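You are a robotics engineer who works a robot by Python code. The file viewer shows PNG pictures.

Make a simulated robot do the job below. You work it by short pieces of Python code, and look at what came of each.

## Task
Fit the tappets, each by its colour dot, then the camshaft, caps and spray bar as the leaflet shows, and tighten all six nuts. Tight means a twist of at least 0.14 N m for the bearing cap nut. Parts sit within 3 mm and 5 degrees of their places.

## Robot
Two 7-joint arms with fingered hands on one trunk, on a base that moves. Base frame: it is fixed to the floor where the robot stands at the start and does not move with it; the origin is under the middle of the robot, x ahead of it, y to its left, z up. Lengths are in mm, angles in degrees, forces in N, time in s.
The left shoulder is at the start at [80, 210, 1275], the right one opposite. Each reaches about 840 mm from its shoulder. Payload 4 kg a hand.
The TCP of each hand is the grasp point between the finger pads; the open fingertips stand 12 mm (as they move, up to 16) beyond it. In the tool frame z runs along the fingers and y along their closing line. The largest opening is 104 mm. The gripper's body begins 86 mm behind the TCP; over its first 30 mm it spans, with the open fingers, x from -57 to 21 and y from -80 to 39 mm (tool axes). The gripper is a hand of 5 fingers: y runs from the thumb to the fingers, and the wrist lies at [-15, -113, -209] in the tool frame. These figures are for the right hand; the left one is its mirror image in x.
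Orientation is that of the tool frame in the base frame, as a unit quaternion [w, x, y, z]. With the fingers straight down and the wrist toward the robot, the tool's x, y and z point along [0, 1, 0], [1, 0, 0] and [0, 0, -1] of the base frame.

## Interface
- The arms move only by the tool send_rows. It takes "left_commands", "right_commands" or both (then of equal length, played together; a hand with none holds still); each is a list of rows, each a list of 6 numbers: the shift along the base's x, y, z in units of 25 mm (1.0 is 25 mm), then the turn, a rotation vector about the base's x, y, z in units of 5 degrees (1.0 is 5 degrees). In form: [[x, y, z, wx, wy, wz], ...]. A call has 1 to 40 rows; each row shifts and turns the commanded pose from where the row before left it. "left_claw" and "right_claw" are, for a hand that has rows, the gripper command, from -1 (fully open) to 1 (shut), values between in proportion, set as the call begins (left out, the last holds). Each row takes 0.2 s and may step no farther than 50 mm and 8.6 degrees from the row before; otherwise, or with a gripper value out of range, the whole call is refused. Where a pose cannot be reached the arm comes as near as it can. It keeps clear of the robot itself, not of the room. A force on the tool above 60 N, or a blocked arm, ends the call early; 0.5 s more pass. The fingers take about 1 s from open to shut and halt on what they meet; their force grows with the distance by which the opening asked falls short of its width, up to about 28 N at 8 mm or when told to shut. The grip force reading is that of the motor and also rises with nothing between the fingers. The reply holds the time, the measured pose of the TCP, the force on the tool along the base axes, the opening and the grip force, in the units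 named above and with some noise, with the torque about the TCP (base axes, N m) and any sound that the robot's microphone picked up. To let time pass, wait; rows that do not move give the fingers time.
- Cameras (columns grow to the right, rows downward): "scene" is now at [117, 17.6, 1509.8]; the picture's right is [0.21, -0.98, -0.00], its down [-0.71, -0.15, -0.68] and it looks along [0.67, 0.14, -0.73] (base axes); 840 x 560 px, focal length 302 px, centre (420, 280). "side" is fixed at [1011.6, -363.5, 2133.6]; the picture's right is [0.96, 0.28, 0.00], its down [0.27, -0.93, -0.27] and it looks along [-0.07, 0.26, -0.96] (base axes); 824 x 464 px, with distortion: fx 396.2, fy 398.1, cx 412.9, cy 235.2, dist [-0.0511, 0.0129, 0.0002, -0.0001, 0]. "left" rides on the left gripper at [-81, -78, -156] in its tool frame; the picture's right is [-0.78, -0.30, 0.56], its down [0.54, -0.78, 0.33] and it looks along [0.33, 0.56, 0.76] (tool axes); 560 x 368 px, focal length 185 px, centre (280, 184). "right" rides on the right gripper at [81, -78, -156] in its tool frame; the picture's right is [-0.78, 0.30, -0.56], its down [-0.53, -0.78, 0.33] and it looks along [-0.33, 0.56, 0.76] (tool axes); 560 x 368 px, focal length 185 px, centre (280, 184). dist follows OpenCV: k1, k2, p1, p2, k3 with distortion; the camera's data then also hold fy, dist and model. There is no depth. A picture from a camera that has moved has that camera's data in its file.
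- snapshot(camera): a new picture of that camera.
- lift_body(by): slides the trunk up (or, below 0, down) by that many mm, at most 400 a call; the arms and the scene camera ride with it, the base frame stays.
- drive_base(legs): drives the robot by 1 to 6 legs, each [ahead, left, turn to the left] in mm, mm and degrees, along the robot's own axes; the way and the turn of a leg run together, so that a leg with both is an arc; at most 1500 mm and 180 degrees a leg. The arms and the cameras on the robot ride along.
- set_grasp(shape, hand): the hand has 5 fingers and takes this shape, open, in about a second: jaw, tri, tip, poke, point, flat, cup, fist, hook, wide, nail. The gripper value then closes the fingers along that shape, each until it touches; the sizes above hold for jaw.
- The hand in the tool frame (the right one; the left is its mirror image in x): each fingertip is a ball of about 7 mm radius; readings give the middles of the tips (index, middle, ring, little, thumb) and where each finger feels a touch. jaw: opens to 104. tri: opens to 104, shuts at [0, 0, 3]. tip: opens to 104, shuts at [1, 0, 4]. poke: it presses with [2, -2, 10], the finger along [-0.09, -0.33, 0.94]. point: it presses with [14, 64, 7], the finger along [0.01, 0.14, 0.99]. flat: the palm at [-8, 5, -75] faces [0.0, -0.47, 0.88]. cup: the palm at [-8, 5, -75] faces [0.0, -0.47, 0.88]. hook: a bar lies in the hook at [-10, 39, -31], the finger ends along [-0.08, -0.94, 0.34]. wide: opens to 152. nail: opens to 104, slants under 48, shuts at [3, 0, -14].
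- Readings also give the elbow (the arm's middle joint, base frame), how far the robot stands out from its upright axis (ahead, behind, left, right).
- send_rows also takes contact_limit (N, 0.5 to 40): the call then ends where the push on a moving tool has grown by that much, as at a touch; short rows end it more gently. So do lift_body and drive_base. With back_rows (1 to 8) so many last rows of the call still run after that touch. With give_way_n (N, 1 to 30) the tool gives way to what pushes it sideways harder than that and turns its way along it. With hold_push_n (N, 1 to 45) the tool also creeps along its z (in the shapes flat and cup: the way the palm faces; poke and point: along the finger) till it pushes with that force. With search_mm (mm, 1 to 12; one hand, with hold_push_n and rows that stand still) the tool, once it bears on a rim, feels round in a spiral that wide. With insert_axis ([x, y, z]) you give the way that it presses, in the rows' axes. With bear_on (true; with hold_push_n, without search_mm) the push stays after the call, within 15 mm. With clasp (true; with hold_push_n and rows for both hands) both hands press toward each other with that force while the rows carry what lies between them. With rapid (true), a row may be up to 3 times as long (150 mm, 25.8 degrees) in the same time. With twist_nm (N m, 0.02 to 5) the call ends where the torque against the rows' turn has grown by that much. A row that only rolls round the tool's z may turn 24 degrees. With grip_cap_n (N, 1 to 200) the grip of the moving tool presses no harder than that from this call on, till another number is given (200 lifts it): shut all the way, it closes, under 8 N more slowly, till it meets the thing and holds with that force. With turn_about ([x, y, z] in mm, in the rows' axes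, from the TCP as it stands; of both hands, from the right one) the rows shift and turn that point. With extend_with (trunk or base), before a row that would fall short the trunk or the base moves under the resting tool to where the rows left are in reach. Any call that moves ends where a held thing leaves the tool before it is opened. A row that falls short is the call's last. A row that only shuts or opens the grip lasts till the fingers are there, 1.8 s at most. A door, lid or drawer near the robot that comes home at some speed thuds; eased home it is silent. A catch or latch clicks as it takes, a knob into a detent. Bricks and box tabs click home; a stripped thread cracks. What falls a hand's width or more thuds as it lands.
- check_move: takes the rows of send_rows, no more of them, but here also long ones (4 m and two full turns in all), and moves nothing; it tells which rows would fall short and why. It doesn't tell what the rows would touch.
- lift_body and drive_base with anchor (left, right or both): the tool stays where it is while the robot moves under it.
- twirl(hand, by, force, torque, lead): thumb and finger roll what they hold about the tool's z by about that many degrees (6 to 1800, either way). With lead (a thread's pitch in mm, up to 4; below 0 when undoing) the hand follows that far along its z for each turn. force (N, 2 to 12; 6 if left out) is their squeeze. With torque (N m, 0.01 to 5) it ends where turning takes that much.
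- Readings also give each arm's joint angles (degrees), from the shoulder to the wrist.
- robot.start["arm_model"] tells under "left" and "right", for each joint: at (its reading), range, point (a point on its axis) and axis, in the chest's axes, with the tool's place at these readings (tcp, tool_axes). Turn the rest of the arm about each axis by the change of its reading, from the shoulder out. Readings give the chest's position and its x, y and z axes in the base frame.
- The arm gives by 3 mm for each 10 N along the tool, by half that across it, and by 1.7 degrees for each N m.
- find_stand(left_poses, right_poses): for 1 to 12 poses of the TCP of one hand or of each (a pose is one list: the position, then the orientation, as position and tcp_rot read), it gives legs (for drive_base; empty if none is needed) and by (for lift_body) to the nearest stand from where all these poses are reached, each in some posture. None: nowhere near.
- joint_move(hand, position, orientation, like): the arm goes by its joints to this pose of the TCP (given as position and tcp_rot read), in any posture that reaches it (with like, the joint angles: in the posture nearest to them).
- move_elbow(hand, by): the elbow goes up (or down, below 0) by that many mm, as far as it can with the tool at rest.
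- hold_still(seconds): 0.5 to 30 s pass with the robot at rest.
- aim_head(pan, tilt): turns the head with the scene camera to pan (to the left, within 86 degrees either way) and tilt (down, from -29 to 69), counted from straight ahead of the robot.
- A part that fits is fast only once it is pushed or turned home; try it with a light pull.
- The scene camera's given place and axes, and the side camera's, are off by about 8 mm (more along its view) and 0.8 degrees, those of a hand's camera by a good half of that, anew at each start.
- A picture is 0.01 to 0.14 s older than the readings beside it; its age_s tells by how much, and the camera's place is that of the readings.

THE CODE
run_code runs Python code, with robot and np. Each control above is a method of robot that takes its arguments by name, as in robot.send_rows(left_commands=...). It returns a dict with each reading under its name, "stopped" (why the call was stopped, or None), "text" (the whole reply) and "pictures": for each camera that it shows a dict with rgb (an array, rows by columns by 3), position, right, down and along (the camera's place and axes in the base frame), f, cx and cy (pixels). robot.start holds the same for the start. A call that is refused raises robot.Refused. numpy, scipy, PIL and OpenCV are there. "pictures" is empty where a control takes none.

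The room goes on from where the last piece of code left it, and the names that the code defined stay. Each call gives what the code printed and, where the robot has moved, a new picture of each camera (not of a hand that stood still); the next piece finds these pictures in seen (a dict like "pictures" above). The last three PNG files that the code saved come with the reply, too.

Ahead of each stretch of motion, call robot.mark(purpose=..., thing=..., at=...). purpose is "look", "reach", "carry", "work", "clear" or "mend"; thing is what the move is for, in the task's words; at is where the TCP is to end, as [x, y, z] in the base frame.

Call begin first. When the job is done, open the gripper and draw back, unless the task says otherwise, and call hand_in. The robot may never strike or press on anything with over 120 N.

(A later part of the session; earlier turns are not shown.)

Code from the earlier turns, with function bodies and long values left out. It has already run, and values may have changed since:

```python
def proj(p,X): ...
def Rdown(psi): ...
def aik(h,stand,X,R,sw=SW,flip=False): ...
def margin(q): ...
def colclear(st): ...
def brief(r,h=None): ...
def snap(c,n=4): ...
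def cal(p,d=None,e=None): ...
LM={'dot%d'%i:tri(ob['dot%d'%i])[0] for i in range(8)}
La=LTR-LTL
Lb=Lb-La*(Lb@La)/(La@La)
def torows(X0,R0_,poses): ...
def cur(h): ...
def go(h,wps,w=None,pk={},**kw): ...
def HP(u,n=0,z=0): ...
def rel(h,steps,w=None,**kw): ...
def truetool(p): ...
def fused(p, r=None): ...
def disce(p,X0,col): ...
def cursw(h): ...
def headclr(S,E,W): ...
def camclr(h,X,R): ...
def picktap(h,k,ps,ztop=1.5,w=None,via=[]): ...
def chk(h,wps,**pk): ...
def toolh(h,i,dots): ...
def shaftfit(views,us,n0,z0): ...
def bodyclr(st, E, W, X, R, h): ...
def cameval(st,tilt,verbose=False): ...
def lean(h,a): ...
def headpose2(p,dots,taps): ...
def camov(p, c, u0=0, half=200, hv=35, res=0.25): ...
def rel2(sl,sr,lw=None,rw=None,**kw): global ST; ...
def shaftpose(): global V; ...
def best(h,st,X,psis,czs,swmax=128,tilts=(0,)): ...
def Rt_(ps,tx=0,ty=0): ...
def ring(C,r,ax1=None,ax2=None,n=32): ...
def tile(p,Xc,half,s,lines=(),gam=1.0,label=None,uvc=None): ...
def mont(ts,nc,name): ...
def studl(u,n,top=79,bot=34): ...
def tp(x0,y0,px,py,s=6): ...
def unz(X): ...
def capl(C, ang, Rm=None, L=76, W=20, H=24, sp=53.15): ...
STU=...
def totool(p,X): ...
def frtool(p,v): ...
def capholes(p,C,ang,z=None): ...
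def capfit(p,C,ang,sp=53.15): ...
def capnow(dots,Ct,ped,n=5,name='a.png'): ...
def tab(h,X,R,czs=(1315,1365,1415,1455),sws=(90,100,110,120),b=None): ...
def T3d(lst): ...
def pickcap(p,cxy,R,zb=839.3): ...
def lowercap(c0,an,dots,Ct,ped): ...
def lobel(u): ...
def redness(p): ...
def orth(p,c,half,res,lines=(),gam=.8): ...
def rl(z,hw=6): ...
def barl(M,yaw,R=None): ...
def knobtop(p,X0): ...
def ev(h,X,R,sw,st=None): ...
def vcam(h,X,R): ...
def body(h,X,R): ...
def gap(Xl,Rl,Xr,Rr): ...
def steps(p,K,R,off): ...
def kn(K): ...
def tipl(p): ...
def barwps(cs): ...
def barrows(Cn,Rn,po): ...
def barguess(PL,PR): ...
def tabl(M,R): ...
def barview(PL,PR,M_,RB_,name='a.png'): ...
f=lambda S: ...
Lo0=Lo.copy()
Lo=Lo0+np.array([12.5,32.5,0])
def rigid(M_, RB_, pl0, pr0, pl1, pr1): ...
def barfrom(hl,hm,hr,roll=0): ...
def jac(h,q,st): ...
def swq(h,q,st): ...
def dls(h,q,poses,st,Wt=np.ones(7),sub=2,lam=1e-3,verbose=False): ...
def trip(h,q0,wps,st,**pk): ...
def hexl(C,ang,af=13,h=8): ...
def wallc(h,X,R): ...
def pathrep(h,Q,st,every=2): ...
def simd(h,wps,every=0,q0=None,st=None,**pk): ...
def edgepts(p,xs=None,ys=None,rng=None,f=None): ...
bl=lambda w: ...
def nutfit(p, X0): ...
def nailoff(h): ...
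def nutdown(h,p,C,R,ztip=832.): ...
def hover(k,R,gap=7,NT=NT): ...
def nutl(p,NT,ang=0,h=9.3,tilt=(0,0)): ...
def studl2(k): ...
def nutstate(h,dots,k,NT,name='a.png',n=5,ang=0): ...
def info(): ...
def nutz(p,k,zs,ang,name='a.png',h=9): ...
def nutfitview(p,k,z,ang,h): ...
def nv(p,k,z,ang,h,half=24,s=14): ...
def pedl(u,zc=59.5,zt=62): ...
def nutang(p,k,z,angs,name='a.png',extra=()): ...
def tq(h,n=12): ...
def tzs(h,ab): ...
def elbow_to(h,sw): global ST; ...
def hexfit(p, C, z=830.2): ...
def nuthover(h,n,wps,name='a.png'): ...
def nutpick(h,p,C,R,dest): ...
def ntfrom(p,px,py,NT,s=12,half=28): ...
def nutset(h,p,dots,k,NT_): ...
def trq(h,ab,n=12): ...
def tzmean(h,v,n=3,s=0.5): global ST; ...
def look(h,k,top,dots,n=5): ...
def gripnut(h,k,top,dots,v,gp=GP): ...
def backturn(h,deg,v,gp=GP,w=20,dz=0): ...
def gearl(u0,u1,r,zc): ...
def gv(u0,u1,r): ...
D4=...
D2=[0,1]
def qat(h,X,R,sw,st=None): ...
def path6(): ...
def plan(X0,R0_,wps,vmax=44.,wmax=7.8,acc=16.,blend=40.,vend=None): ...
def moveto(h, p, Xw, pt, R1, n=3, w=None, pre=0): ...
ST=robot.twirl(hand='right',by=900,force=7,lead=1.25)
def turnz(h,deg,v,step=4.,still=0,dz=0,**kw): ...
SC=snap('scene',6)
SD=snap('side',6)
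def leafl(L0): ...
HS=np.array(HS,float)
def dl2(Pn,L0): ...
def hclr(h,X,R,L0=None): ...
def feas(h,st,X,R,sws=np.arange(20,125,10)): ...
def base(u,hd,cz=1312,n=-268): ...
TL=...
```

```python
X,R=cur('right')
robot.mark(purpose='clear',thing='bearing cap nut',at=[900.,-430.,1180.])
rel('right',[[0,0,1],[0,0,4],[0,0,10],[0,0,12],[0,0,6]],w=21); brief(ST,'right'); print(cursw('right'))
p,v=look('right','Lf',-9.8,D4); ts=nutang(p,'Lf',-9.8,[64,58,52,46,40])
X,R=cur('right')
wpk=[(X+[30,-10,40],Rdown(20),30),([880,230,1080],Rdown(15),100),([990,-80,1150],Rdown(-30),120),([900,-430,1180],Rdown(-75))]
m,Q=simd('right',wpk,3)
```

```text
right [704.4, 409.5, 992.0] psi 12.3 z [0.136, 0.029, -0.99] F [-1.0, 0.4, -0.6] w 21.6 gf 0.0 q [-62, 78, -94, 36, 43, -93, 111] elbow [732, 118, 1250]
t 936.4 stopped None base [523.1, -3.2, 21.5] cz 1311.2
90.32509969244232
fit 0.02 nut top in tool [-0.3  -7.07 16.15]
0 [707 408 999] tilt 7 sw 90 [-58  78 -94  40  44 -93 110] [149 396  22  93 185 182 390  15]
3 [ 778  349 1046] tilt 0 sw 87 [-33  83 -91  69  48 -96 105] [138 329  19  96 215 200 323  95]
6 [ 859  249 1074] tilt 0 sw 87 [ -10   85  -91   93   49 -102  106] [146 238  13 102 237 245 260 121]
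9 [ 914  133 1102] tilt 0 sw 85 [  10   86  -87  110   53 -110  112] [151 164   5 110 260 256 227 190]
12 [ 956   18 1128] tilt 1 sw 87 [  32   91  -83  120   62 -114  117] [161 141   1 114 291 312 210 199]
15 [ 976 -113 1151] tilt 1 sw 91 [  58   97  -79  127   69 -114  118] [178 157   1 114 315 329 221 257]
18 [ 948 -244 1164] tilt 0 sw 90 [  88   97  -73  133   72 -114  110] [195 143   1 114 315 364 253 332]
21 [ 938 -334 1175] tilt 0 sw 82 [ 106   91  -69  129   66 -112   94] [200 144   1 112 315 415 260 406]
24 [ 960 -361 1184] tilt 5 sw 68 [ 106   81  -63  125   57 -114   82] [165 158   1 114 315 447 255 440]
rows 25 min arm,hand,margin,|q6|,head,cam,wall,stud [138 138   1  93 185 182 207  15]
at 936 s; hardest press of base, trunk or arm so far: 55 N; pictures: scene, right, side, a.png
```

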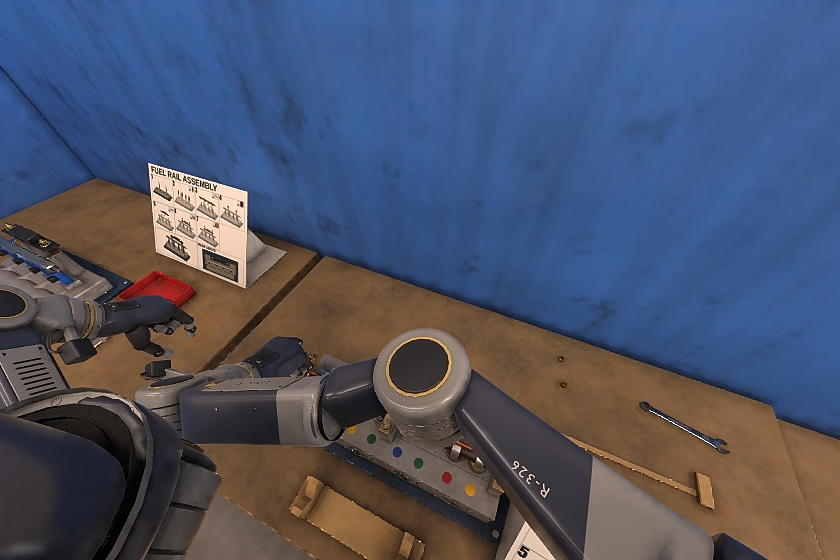

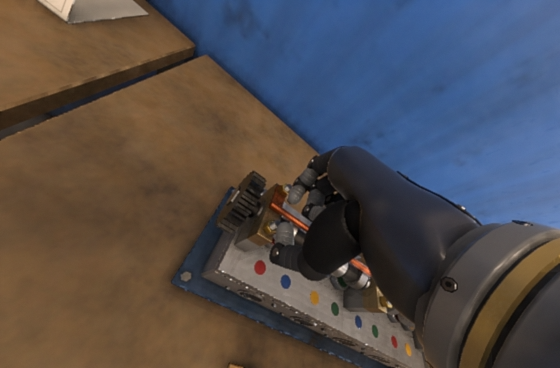

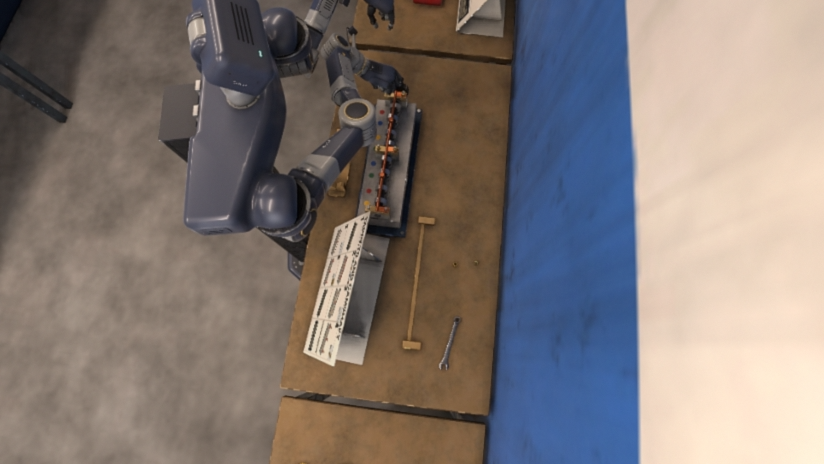

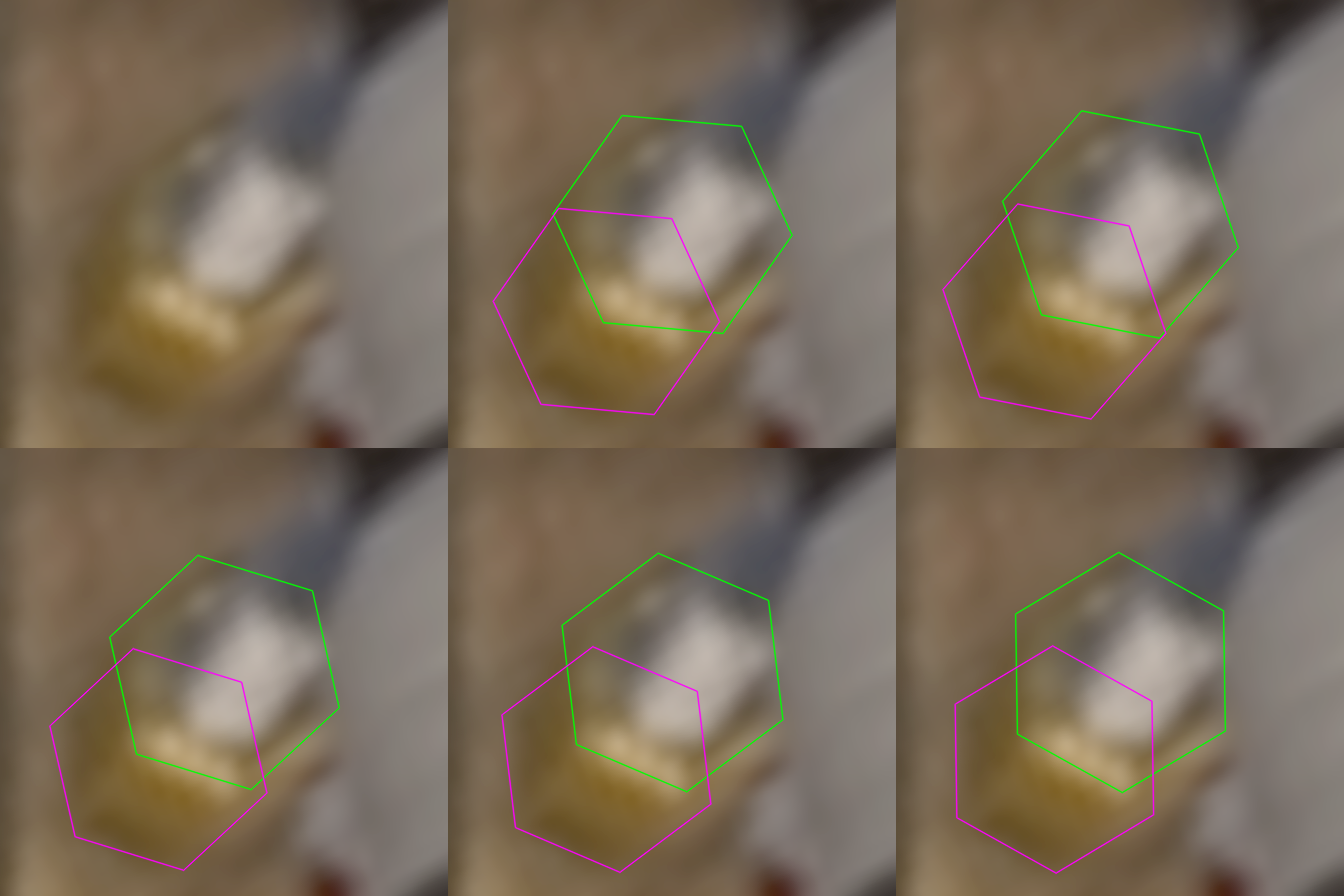

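```python
R1=Rdown(157); Xn=STU['Lf']+[0,0,-9.8]-R1@np.array([1.0,-1.5,-15.8])
X,R=cur('right')
wps=[(np.r_[X[:2],998],Rdown(60),10),(np.r_[Xn[:2],996],Rdown(145),10),(Xn+[0,0,8],R1)]
m,Q=simd('right',wps,2)
m,Q2=simd('right',[(Xn,R1),(Xn,Rdown(130))],1,q0=Q[-1])
rows=torows(X,R,plan(X,R,wps)); r=robot.check_move(right_commands=rows); print(r['text'][:600])
```

```text
0 [702 410 992] tilt 8 sw 90 [-60  78 -95  38  43 -92 110] [149 398  23  92 182 180 396   7]
2 [702 410 993] tilt 6 sw 90 [-53  78 -96  49  43 -87 104] [141 391  28  87 181 181 391   9]
4 [703 410 995] tilt 3 sw 90 [-45  79 -97  59  43 -79  93] [134 371  36  79 179 182 388  11]
6 [704 410 997] tilt 1 sw 90 [-38  79 -97  64  46 -69  80] [130 349  45  69 179 183 387  13]
8 [704 410 998] tilt 0 sw 90 [-33  79 -97  67  49 -60  64] [128 331  45  60 176 184 391  13]
10 [703 410 997] tilt 0 sw 90 [-30  79 -97  67  57 -50  45] [126 321  45  50 174 184 397  13]
12 [702 410 997] tilt 0 sw 89 [-27  79 -95  65  70 -44  20] [123 320  45  44 172 184 385  12]
14 [701 410 997] tilt 0 sw 84 [-28  77 -91  59  85 -45 -10] [114 329  47  45 170 182 357  12]
16 [700 410 996] tilt 0 sw 79 [-30  75 -85  50  97 -53 -38] [106 328  48  53 170 171 332  12]
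18 [700 410 992] tilt 0 sw 75 [-36  74 -79  37 104 -63 -62] [106 322  35  63 168 165 312   8]
20 [700 410 969] tilt 0 sw 74 [-42  74 -77  24 108 -69 -78] [108 320  22  69 144 148 302   2]
21 [700 410 966] tilt 0 sw 74 [-44  74 -76  22 108 -70 -80] [109 320  20  70 141 146 301   4]
rows 22 min arm,hand,margin,|q6|,head,cam,wall,stud [105 319  20  44 141 146 301   2]
0 [700 410 961] tilt 0 sw 74 [-43  73 -76  23 108 -69 -79] [106 319  21  69 136 140 302   6]
1 [700 410 958] tilt 0 sw 74 [-41  72 -78  28 107 -65 -73] [100 317  26  65 134 137 306   4]
2 [700 410 958] tilt 0 sw 75 [-37  71 -80  34 104 -60 -64] [ 94 317  32  60 136 136 313   4]
3 [700 410 958] tilt 0 sw 76 [-34  71 -82  40 101 -55 -54] [ 91 319  38  55 138 136 321   4]
4 [700 410 958] tilt 0 sw 77 [-33  71 -84  44  99 -52 -46] [ 91 321  42  52 139 138 328   4]
5 [700 410 958] tilt 0 sw 78 [-32  71 -85  46  97 -50 -41] [ 91 323  44  50 139 140 332   4]
6 [700 410 958] tilt 0 sw 79 [-32  71 -86  47  96 -49 -39] [ 92 324  45  49 139 140 334   4]
rows 7 min arm,hand,margin,|q6|,head,cam,wall,stud [ 91 317  21  49 134 136 302   4]
every row is in reach
right fingertips at the last pose, as now bent (base frame): [[682.0, 412.0, 979.0], [707.0, 414.0, 1013.0], [716.0, 428.0, 1022.0], [721.0, 437.0, 1028.0], [717.0, 398.0, 981.0]]
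at 936 s; hardest press of base, trunk or arm so far: 55 N; pictures: scene, side
```

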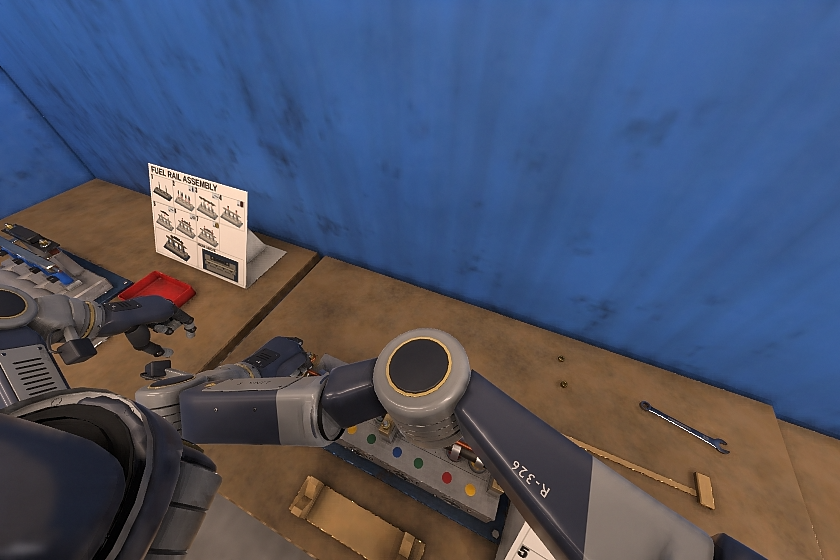

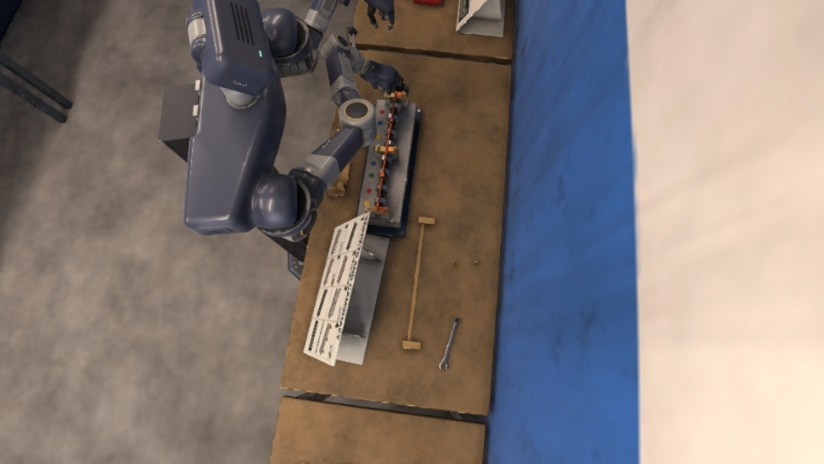

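```python
robot.mark(purpose='mend',thing='bearing cap nut',at=[float(x) for x in Xn])
wps=[(np.r_[X[:2],1000],Rdown(60),10),(np.r_[Xn[:2],999],Rdown(150),10),(Xn+[0,0,18],R1)]
go('right',wps,w=20); print(round(cursw('right')),ST.get('right_touch'))
p=fused(snap('right',5)); print([np.round(proj(cal(p),LM['dot%d'%i])[0]) for i in range(4)])
mont([tile(p,STU['Lf']-[0,0,10],40,8,L,.6) for L in ([],hexl(STU['Lf']+[0,0,-9.8],42,13,9.5)+studl2('Lf')+studl2('Lr'))],2,'b.png')
```

```text
right [700.0, 406.2, 974.7] psi 157.2 z [-0.004, 0.002, -1.0] F [-0.7, 0.3, -0.6] w 20.6 gf 0.0 q [-42, 74, -77, 26, 108, -70, -78] elbow [821, 75, 1222]
t 941.2 stopped None base [523.1, -3.2, 21.5] cz 1308.0
74 None
[array([224., 215.]), array([184., 217.]), array([116., 220.]), array([ 40., 224.])]
at 941 s; hardest press of base, trunk or arm so far: 55 N; pictures: scene, right, side, b.png
```

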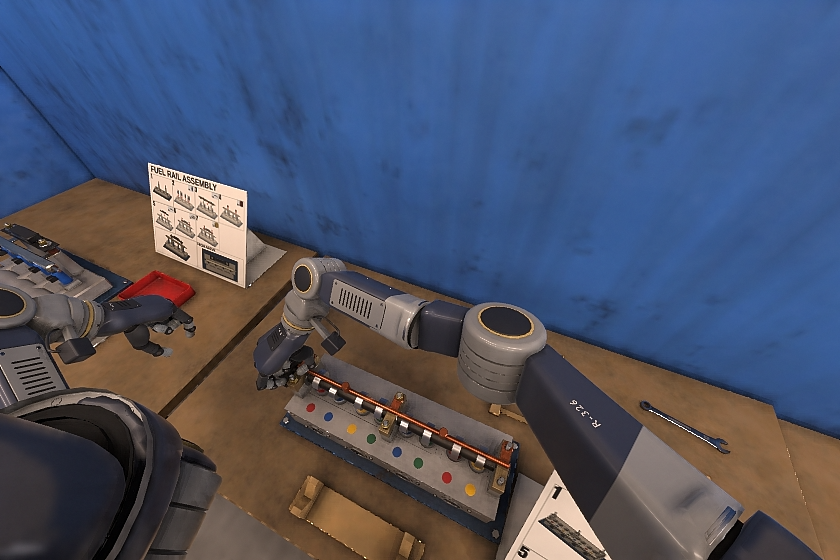

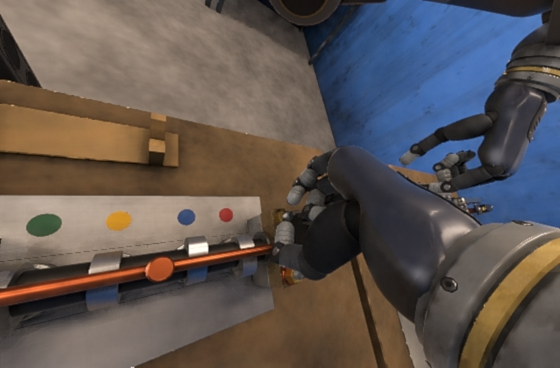

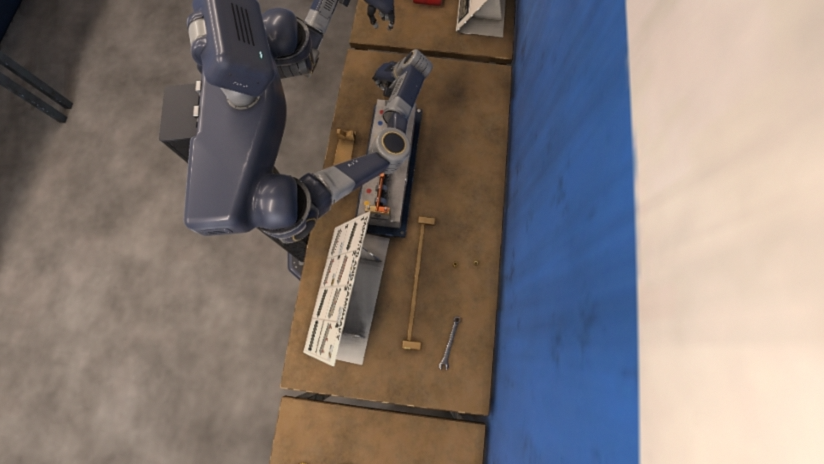

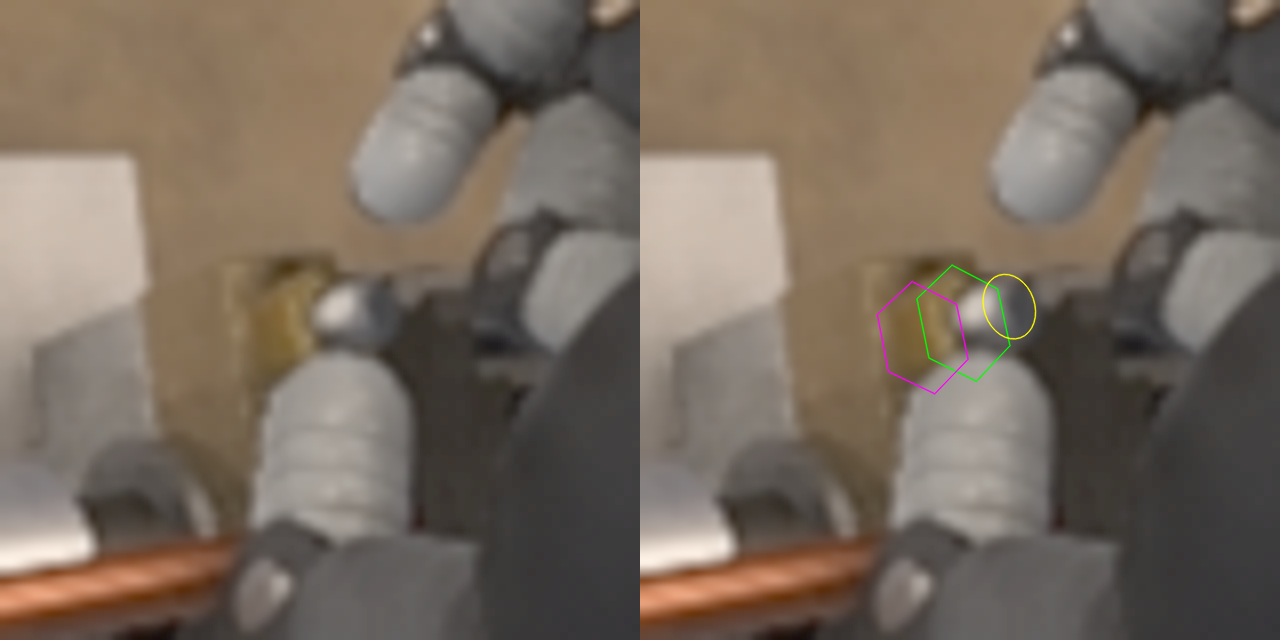

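```python
p,v=look('right','Lf',-9.8,D4)
Xt,Rt=truetool(p); X,R=cur('right'); d=Rt@(v-np.array([1.0,-1.5,-15.2])); print(d)
rel('right',[[d[0],d[1],d[2]*.3],[0,0,d[2]*.4],[0,0,d[2]*.3]]); brief(ST,'right'); print(ST.get('right_touch'))
p,v=look('right','Lf',-9.8,D4)
mont([tile(p,STU['Lf']-[0,0,10],28,12,L,.5) for L in ([],hexl(STU['Lf']+[0,0,-9.8],42,13,9.5)+studl2('Lf'))],2,'b.png')
ts=nutang(p,'Lf',-9.8,[48,42,36])
```

```text
fit 0.04 nut top in tool [-3.1   1.24  0.28]
[ -0.96762514   4.87085093 -15.46724133]
right [697.7, 411.8, 962.2] psi 157.0 z [-0.002, 0.006, -1.0] F [0.4, -0.6, 6.0] w 20.2 gf 0.1 q [-45, 74, -76, 21, 108, -70, -81] elbow [808, 84, 1217]
t 942.1 stopped None base [523.1, -3.2, 21.5] cz 1308.2
None
fit 0.02 nut top in tool [  0.86  -2.93 -12.8 ]
at 942 s; hardest press of base, trunk or arm so far: 55 N; pictures: scene, right, side, b.png, a.png
```

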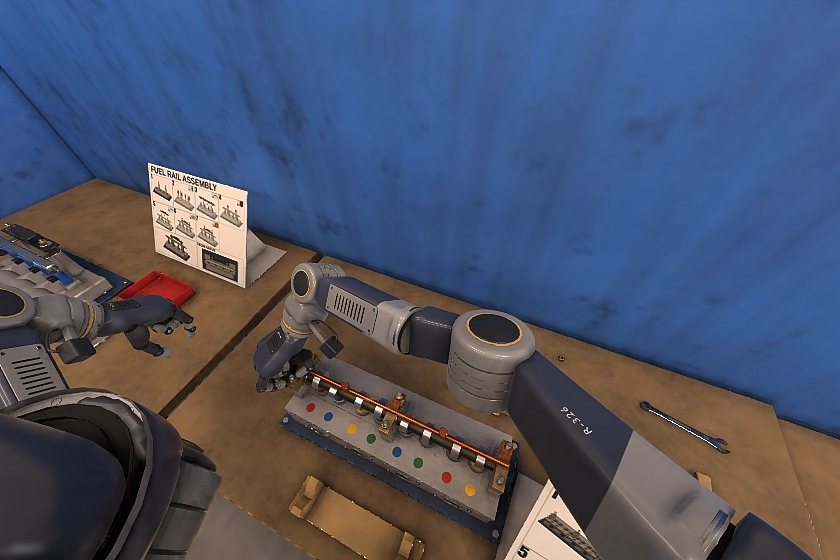

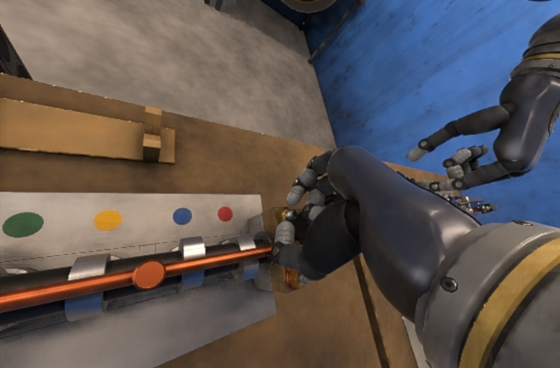

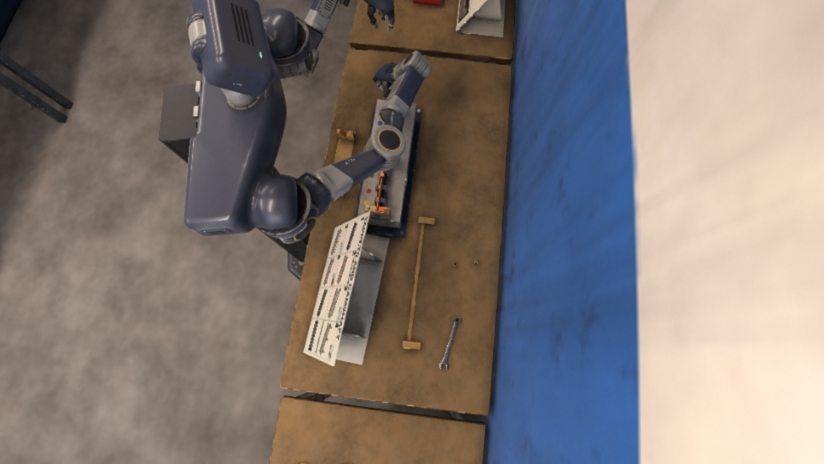

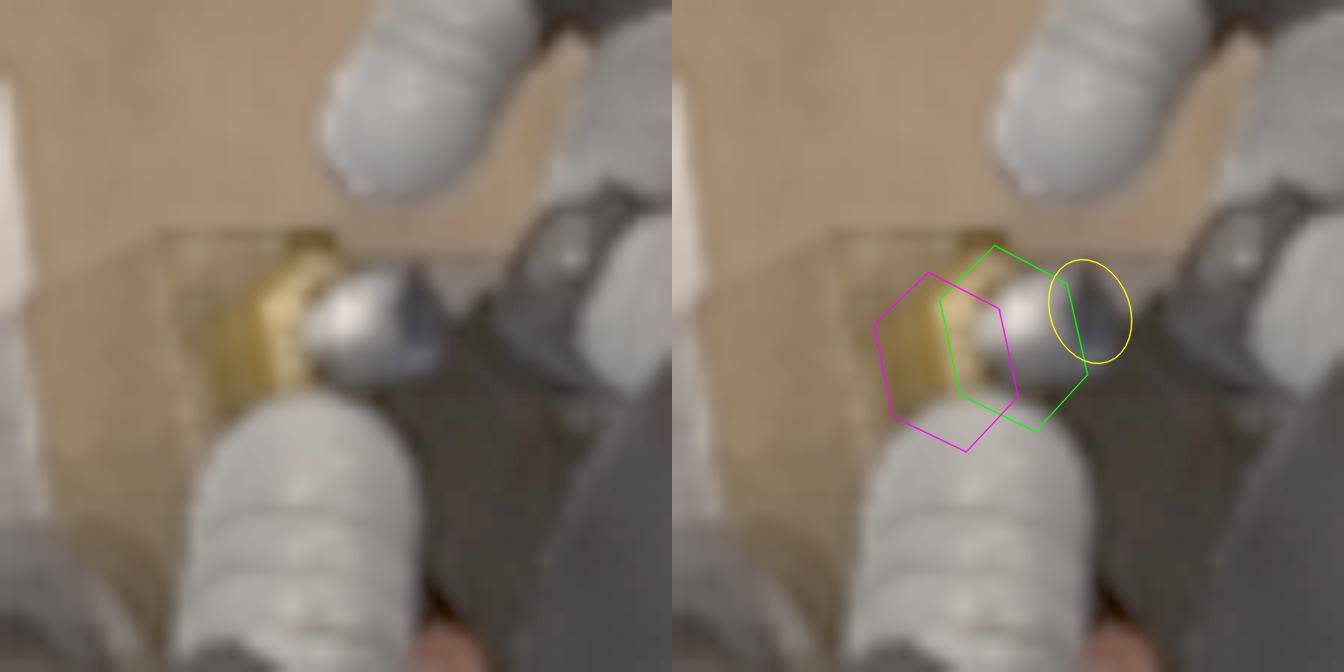

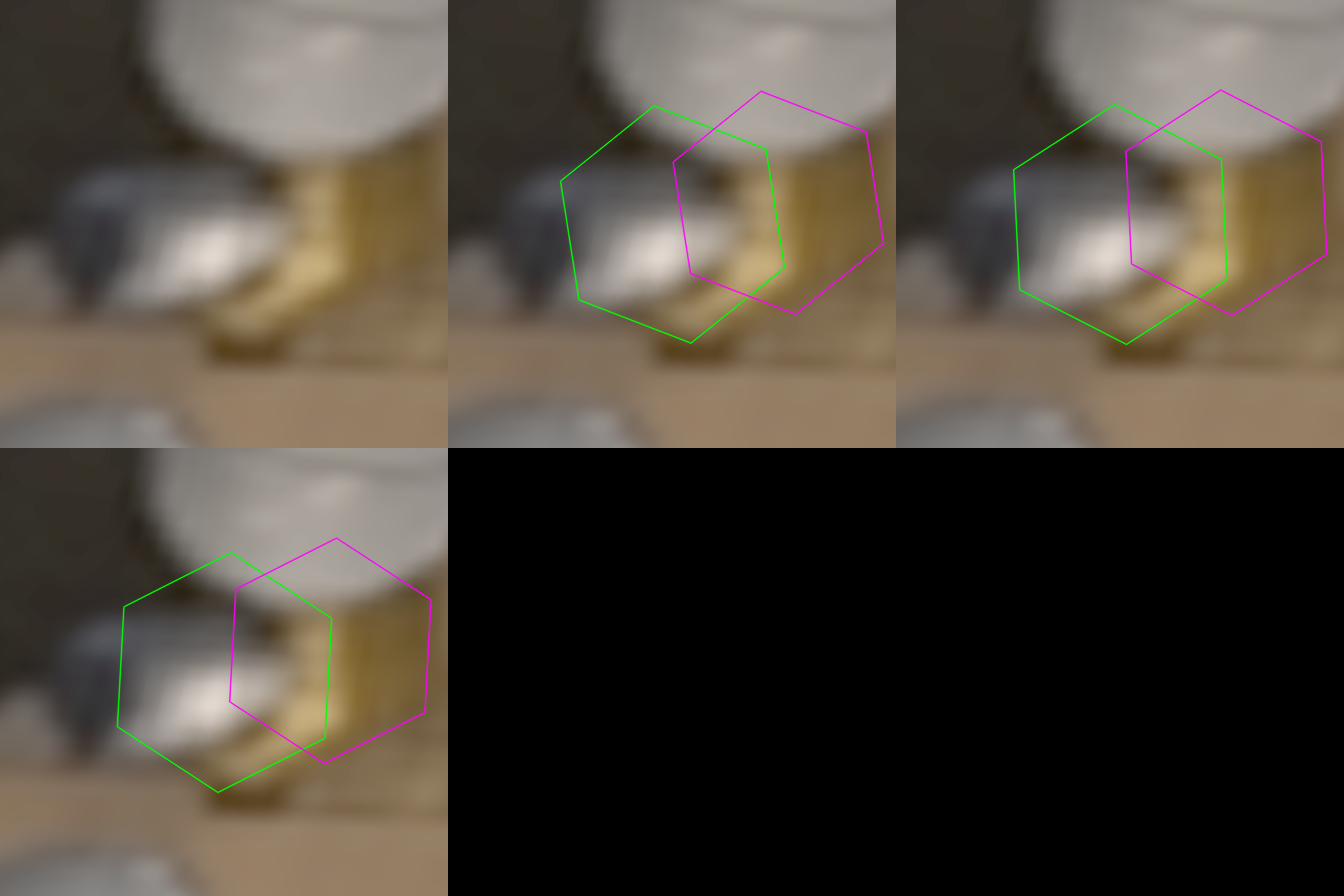

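```python
def where(h):
    X,R=cur(h); T=R.T@np.array(ST[h+'_wrist_torque']); F=R.T@np.array(ST[h+'_force']); z=-22
    print('F',np.round(F,1),'T',np.round(T,2),'contact x,y',round((z*F[0]-T[1]*1000)/F[2]),round((T[0]*1000+z*F[1])/F[2]))
where('right'); ST=robot.hold_still(seconds=0.5); where('right'); print(ST.get('right_touch'))
print('Lr stud top',np.round(totool(p,STU['Lr'])),'gear top',[np.round(totool(p,HP(u,n,35.5+np.sqrt(39.5**2-n*n)))) for u in (236,253) for n in (-12,0)],'pipe',np.round(totool(p,HP(193,-1,67))))
```

```text
F [ 0.4 -0.6 -6. ] T [0.22 0.   0.05] contact x,y 2 -39
F [-0.2  0.3 -2.3] T [ 0.1   0.03 -0.04] contact x,y 12 -41
None
Lr stud top [-28. -48. -23.] gear top [array([-30.,  -1., -17.]), array([-37., -11., -18.]), array([-45.,   8., -17.]), array([-51.,  -2., -18.])] pipe [  0. -33. -11.]
at 943 s; hardest press of base, trunk or arm so far: 55 N; pictures: scene, side
```

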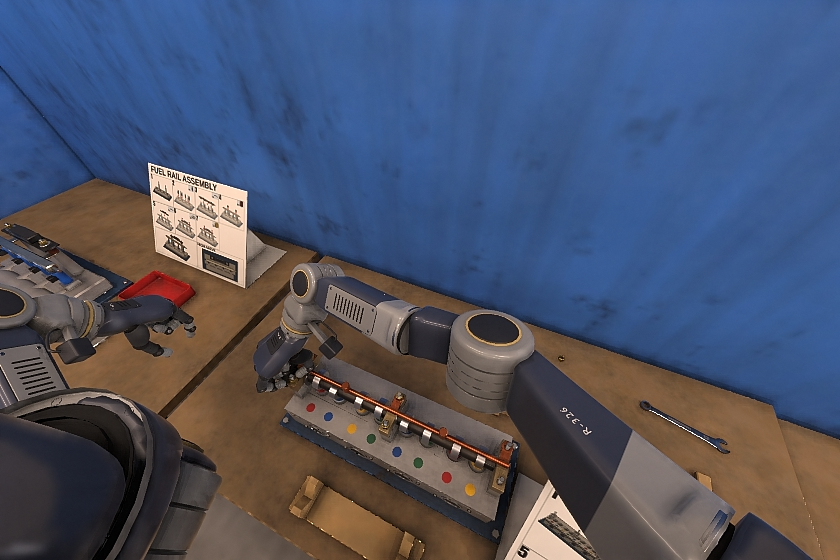

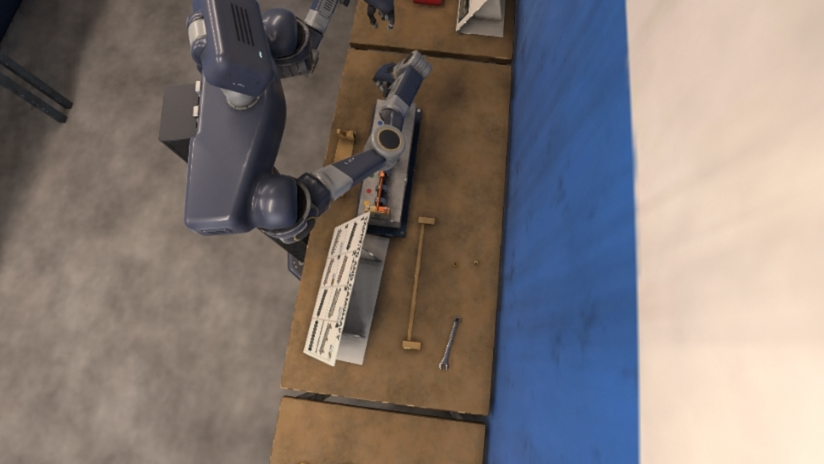

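```python
p,v=look('right','Lf',-9.8,D4)
# the commanded pose is about 2.3 mm under the measured one
moveto('right',p,STU['Lf']+[0,0,-9.8+2.0],[1.0,-2.0,-14.8],Rt_(157,5),n=2); print(ST['right_wrist_torque'])
p,v=look('right','Lf',-9.8,D4)
```

```text
fit 0.03 nut top in tool [  0.79  -3.09 -13.26]
right [700.6, 410.4, 961.0] psi 157.1 z [0.076, -0.036, -0.996] F [-0.1, 0.6, 0.6] w 20.2 gf 0.0 q [-47, 75, -78, 19, 106, -71, -78] elbow [801, 88, 1226]
t 943.4 stopped None base [523.1, -3.2, 21.5] cz 1308.0
None
[0.02, 0.01, 0.01]
fit 0.03 nut top in tool [  1.11  -0.44 -14.41]
at 943 s; hardest press of base, trunk or arm so far: 55 N; pictures: scene, right, side
```

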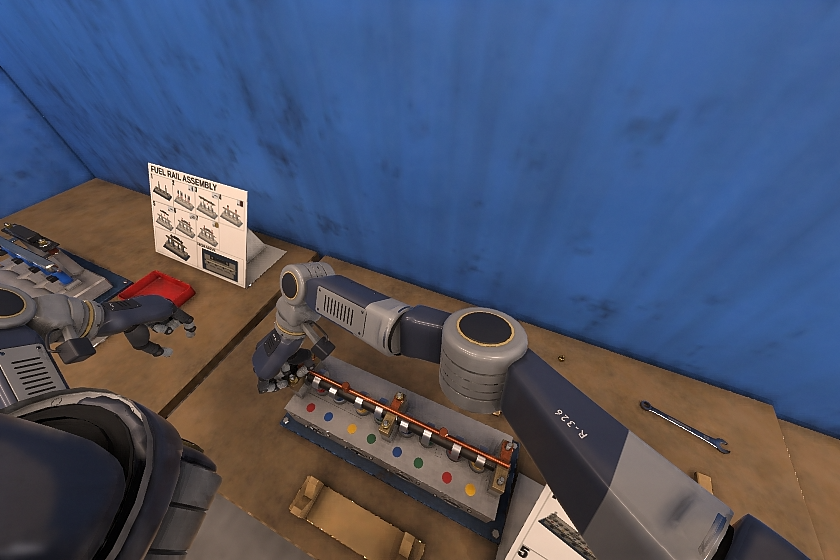

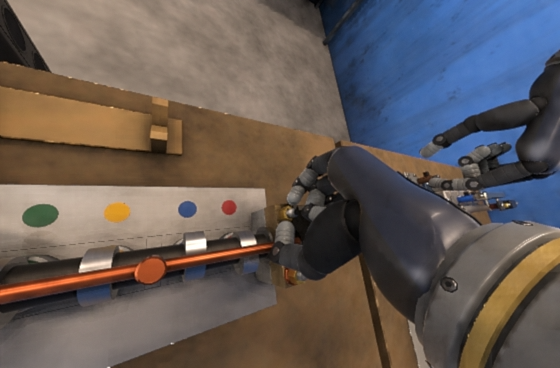

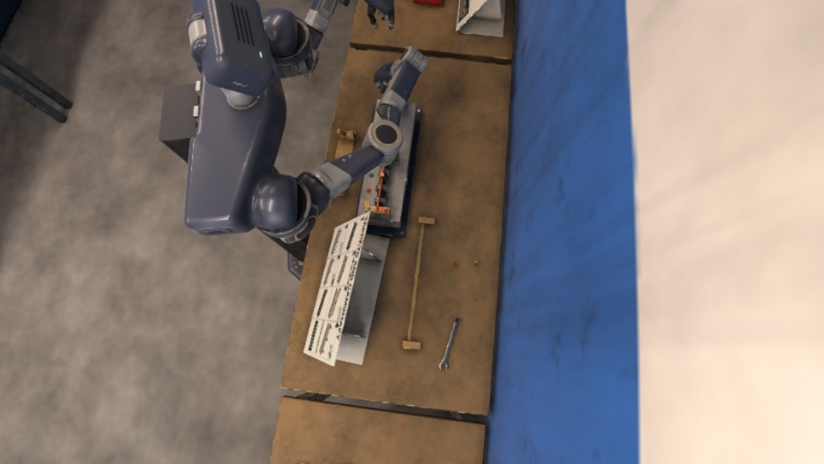

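```python
X,R=cur('right'); d=R@np.array([0.2,1.2,0])+[0,0,-0.8]
robot.mark(purpose='work',thing='bearing cap nut',at=[float(x) for x in X+d])
rel('right',[d]+[[0,0,0]]*4,w=0,grip_cap_n=200); brief(ST,'right'); print([ST['right_fingertips'][i] for i in (0,4)],ST.get('right_touch'),ST['right_wrist_torque'])
p,v=look('right','Lf',-9.8,D4)
t0=tzs('right',cur('right')[1]@v); print(t0)
ts=[nutang(p,'Lf',-9.8,[42],None)[1]]
t=turnz('right',-26,v,twist_nm=float(np.clip(0.205-max(0,t0-0.02),0.13,0.205)))
p,v=look('right','Lf',-9.8,D4)
ts+=nutang(p,'Lf',-9.8,[42,34,26,18],None); mont(ts,3,'a.png')
```

```text
right [699.1, 411.9, 961.8] psi 157.1 z [0.073, -0.033, -0.997] F [0.5, -0.7, 1.6] w 5.4 gf 27.8 q [-47, 75, -78, 19, 106, -71, -78] elbow [796, 90, 1226]
t 944.8 stopped None base [523.1, -3.2, 21.5] cz 1308.1
[[4.0, 10.4, -11.4], [1.9, -12.8, -15.0]] [[-0.5, 5.1, -7.4], None, None, None, [-1.5, -8.5, -8.3]] [-0.02, 0.01, -0.02]
fit 0.02 nut top in tool [  1.02  -2.88 -14.45]
-0.02
psi 132.0 [699.1, 412.0, 961.0] Tz 0.202 [0.0, 0.0, 0.2] [-0.4, -1.6, 1.6] w 5.2 27.8 [[2.9, 9.1, -11.4], [1.2, -14.5, -14.4]] [[-1.5, 5.1, -6.0], None, None, None, [3.1, -8.7, -8.6]] stopped in row 7 (right hand): the torque grew by the amount asked; the commanded pose is now the measured one sw 80
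fit 0.02 nut top in tool [ -0.06  -2.82 -14.08]
at 948 s; hardest press of base, trunk or arm so far: 55 N; pictures: scene, right, side, a.png
```

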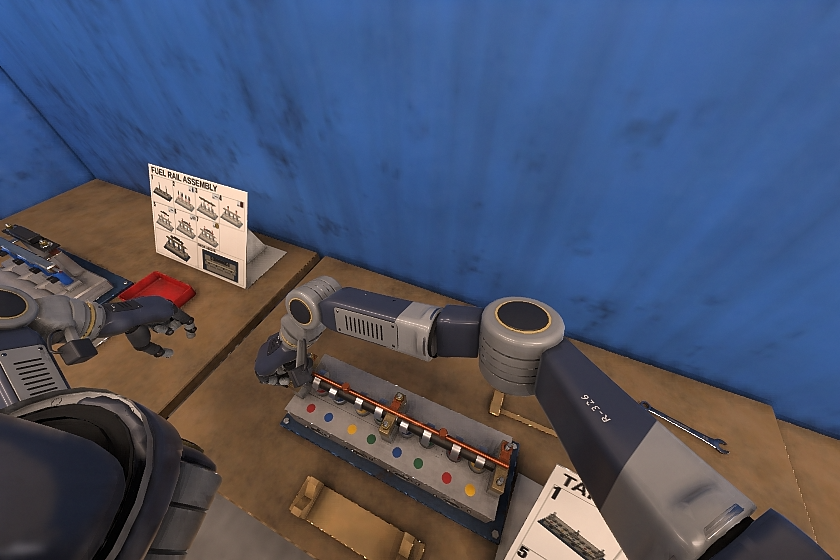

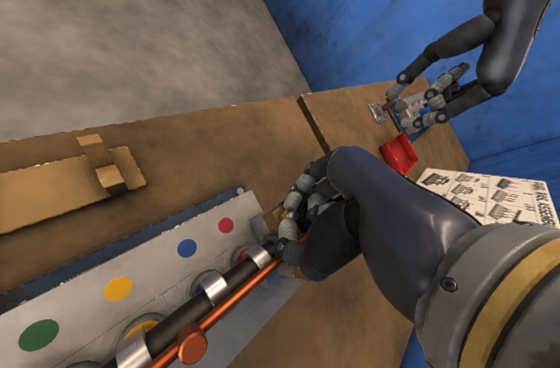

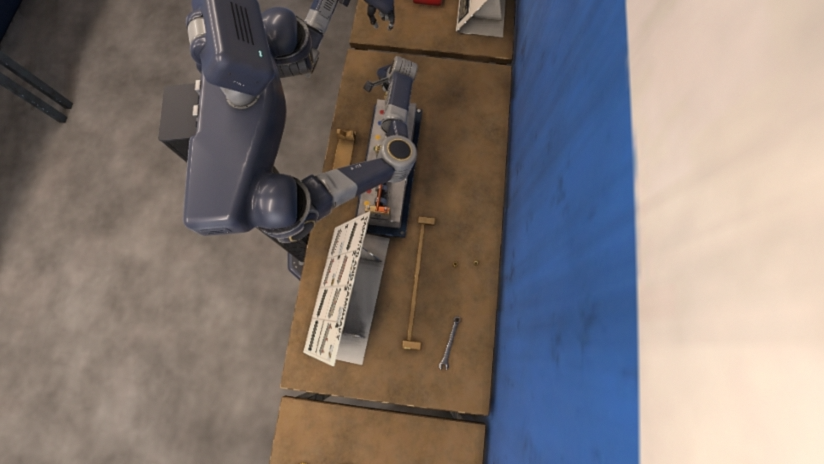

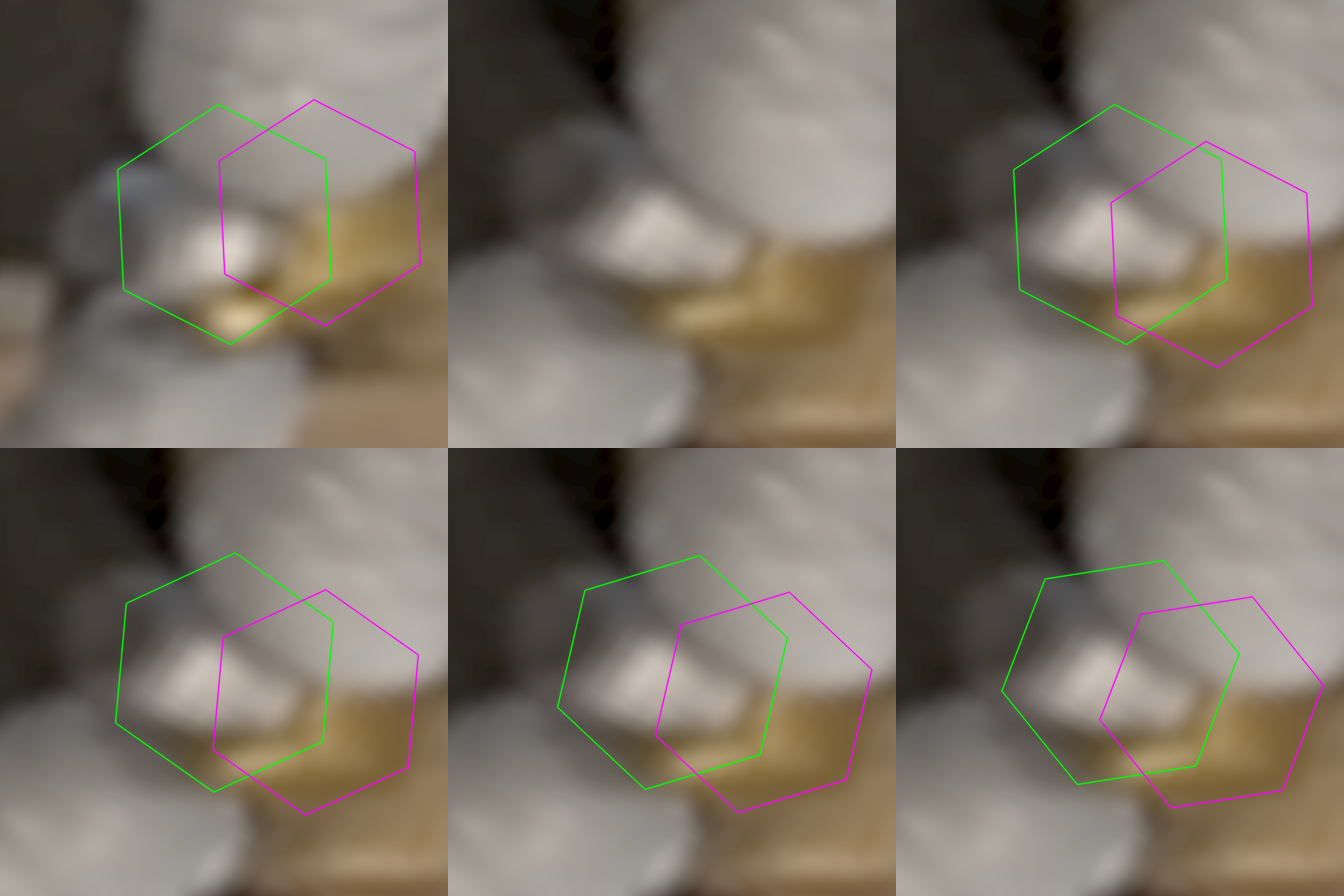

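```python
X,R=cur('right')
robot.mark(purpose='clear',thing='bearing cap nut',at=[float(x) for x in X+[0,0,32]])
rel('right',[[0,0,1],[0,0,3],[0,0,10],[0,0,12],[0,0,8]],w=20); brief(ST,'right')
p,v=look('right','Lf',-9.8,D2); ts=nutang(p,'Lf',-9.8,[34,29,24,19,14])
X,R=cur('right')
R1=Rt_(140,5); Xn=STU['Mf']+[0,0,-10]-R1@np.array([1.0,-2.0,-14.8])
wps=[(X+[0,-30,10],Rt_(132,5),20),(Xn+[-3,20,45],R1,20),(Xn+[0,0,20],R1)]
m,Q=simd('right',wps,2)
m,Q2=simd('right',[(Xn,R1),(Xn,Rt_(115,5))],2,q0=Q[-1])
```

```text
right [700.6, 412.0, 995.7] psi 131.5 z [0.049, -0.067, -0.997] F [0.0, 0.0, 0.3] w 20.3 gf 0.1 q [-35, 76, -84, 45, 96, -57, -37] elbow [850, 61, 1237]
t 949.3 stopped None base [523.1, -3.2, 21.5] cz 1313.2
fit 0.01 nut top in tool [ 1.32 -0.39 20.09]
0 [698 403 999] tilt 5 sw 80 [-32  76 -85  49  95 -57 -35] [115 337  47  57 181 184 343  16]
2 [ 709  336 1005] tilt 5 sw 81 [-19  76 -89  70  91 -57 -29] [114 273  48  57 181 168 341  76]
4 [ 725  253 1004] tilt 5 sw 81 [ -3  74 -92  88  90 -58 -30] [116 190  50  58 177 172 333  54]
6 [733 208 985] tilt 5 sw 81 [  5  72 -97  96  87 -57 -32] [109 141  50  57 164 172 331   6]
7 [734 204 979] tilt 5 sw 81 [  6  71 -98  96  87 -57 -32] [105 135  49  57 160 166 331   6]
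rows 8 min arm,hand,margin,|q6|,head,cam,wall,stud [105 135  47  57 160 165 331   6]
0 [734 204 970] tilt 5 sw 81 [  6  70 -99  95  86 -56 -32] [100 132  48  56 152 158 331   1]
2 [734 204 959] tilt 5 sw 81 [   8   69 -101   98   77  -52  -18] [ 88 139  46  52 144 153 343   4]
4 [734 204 959] tilt 5 sw 80 [   9   68 -102  102   66  -51   -1] [ 79 144  45  51 145 153 358   4]
6 [734 204 959] tilt 5 sw 79 [   9   67 -102  103   62  -52    5] [ 74 141  44  52 143 153 364   4]
rows 7 min arm,hand,margin,|q6|,head,cam,wall,stud [ 74 132  44  51 143 152 331   1]
at 949 s; hardest press of base, trunk or arm so far: 55 N; pictures: scene, right, side, a.png
```

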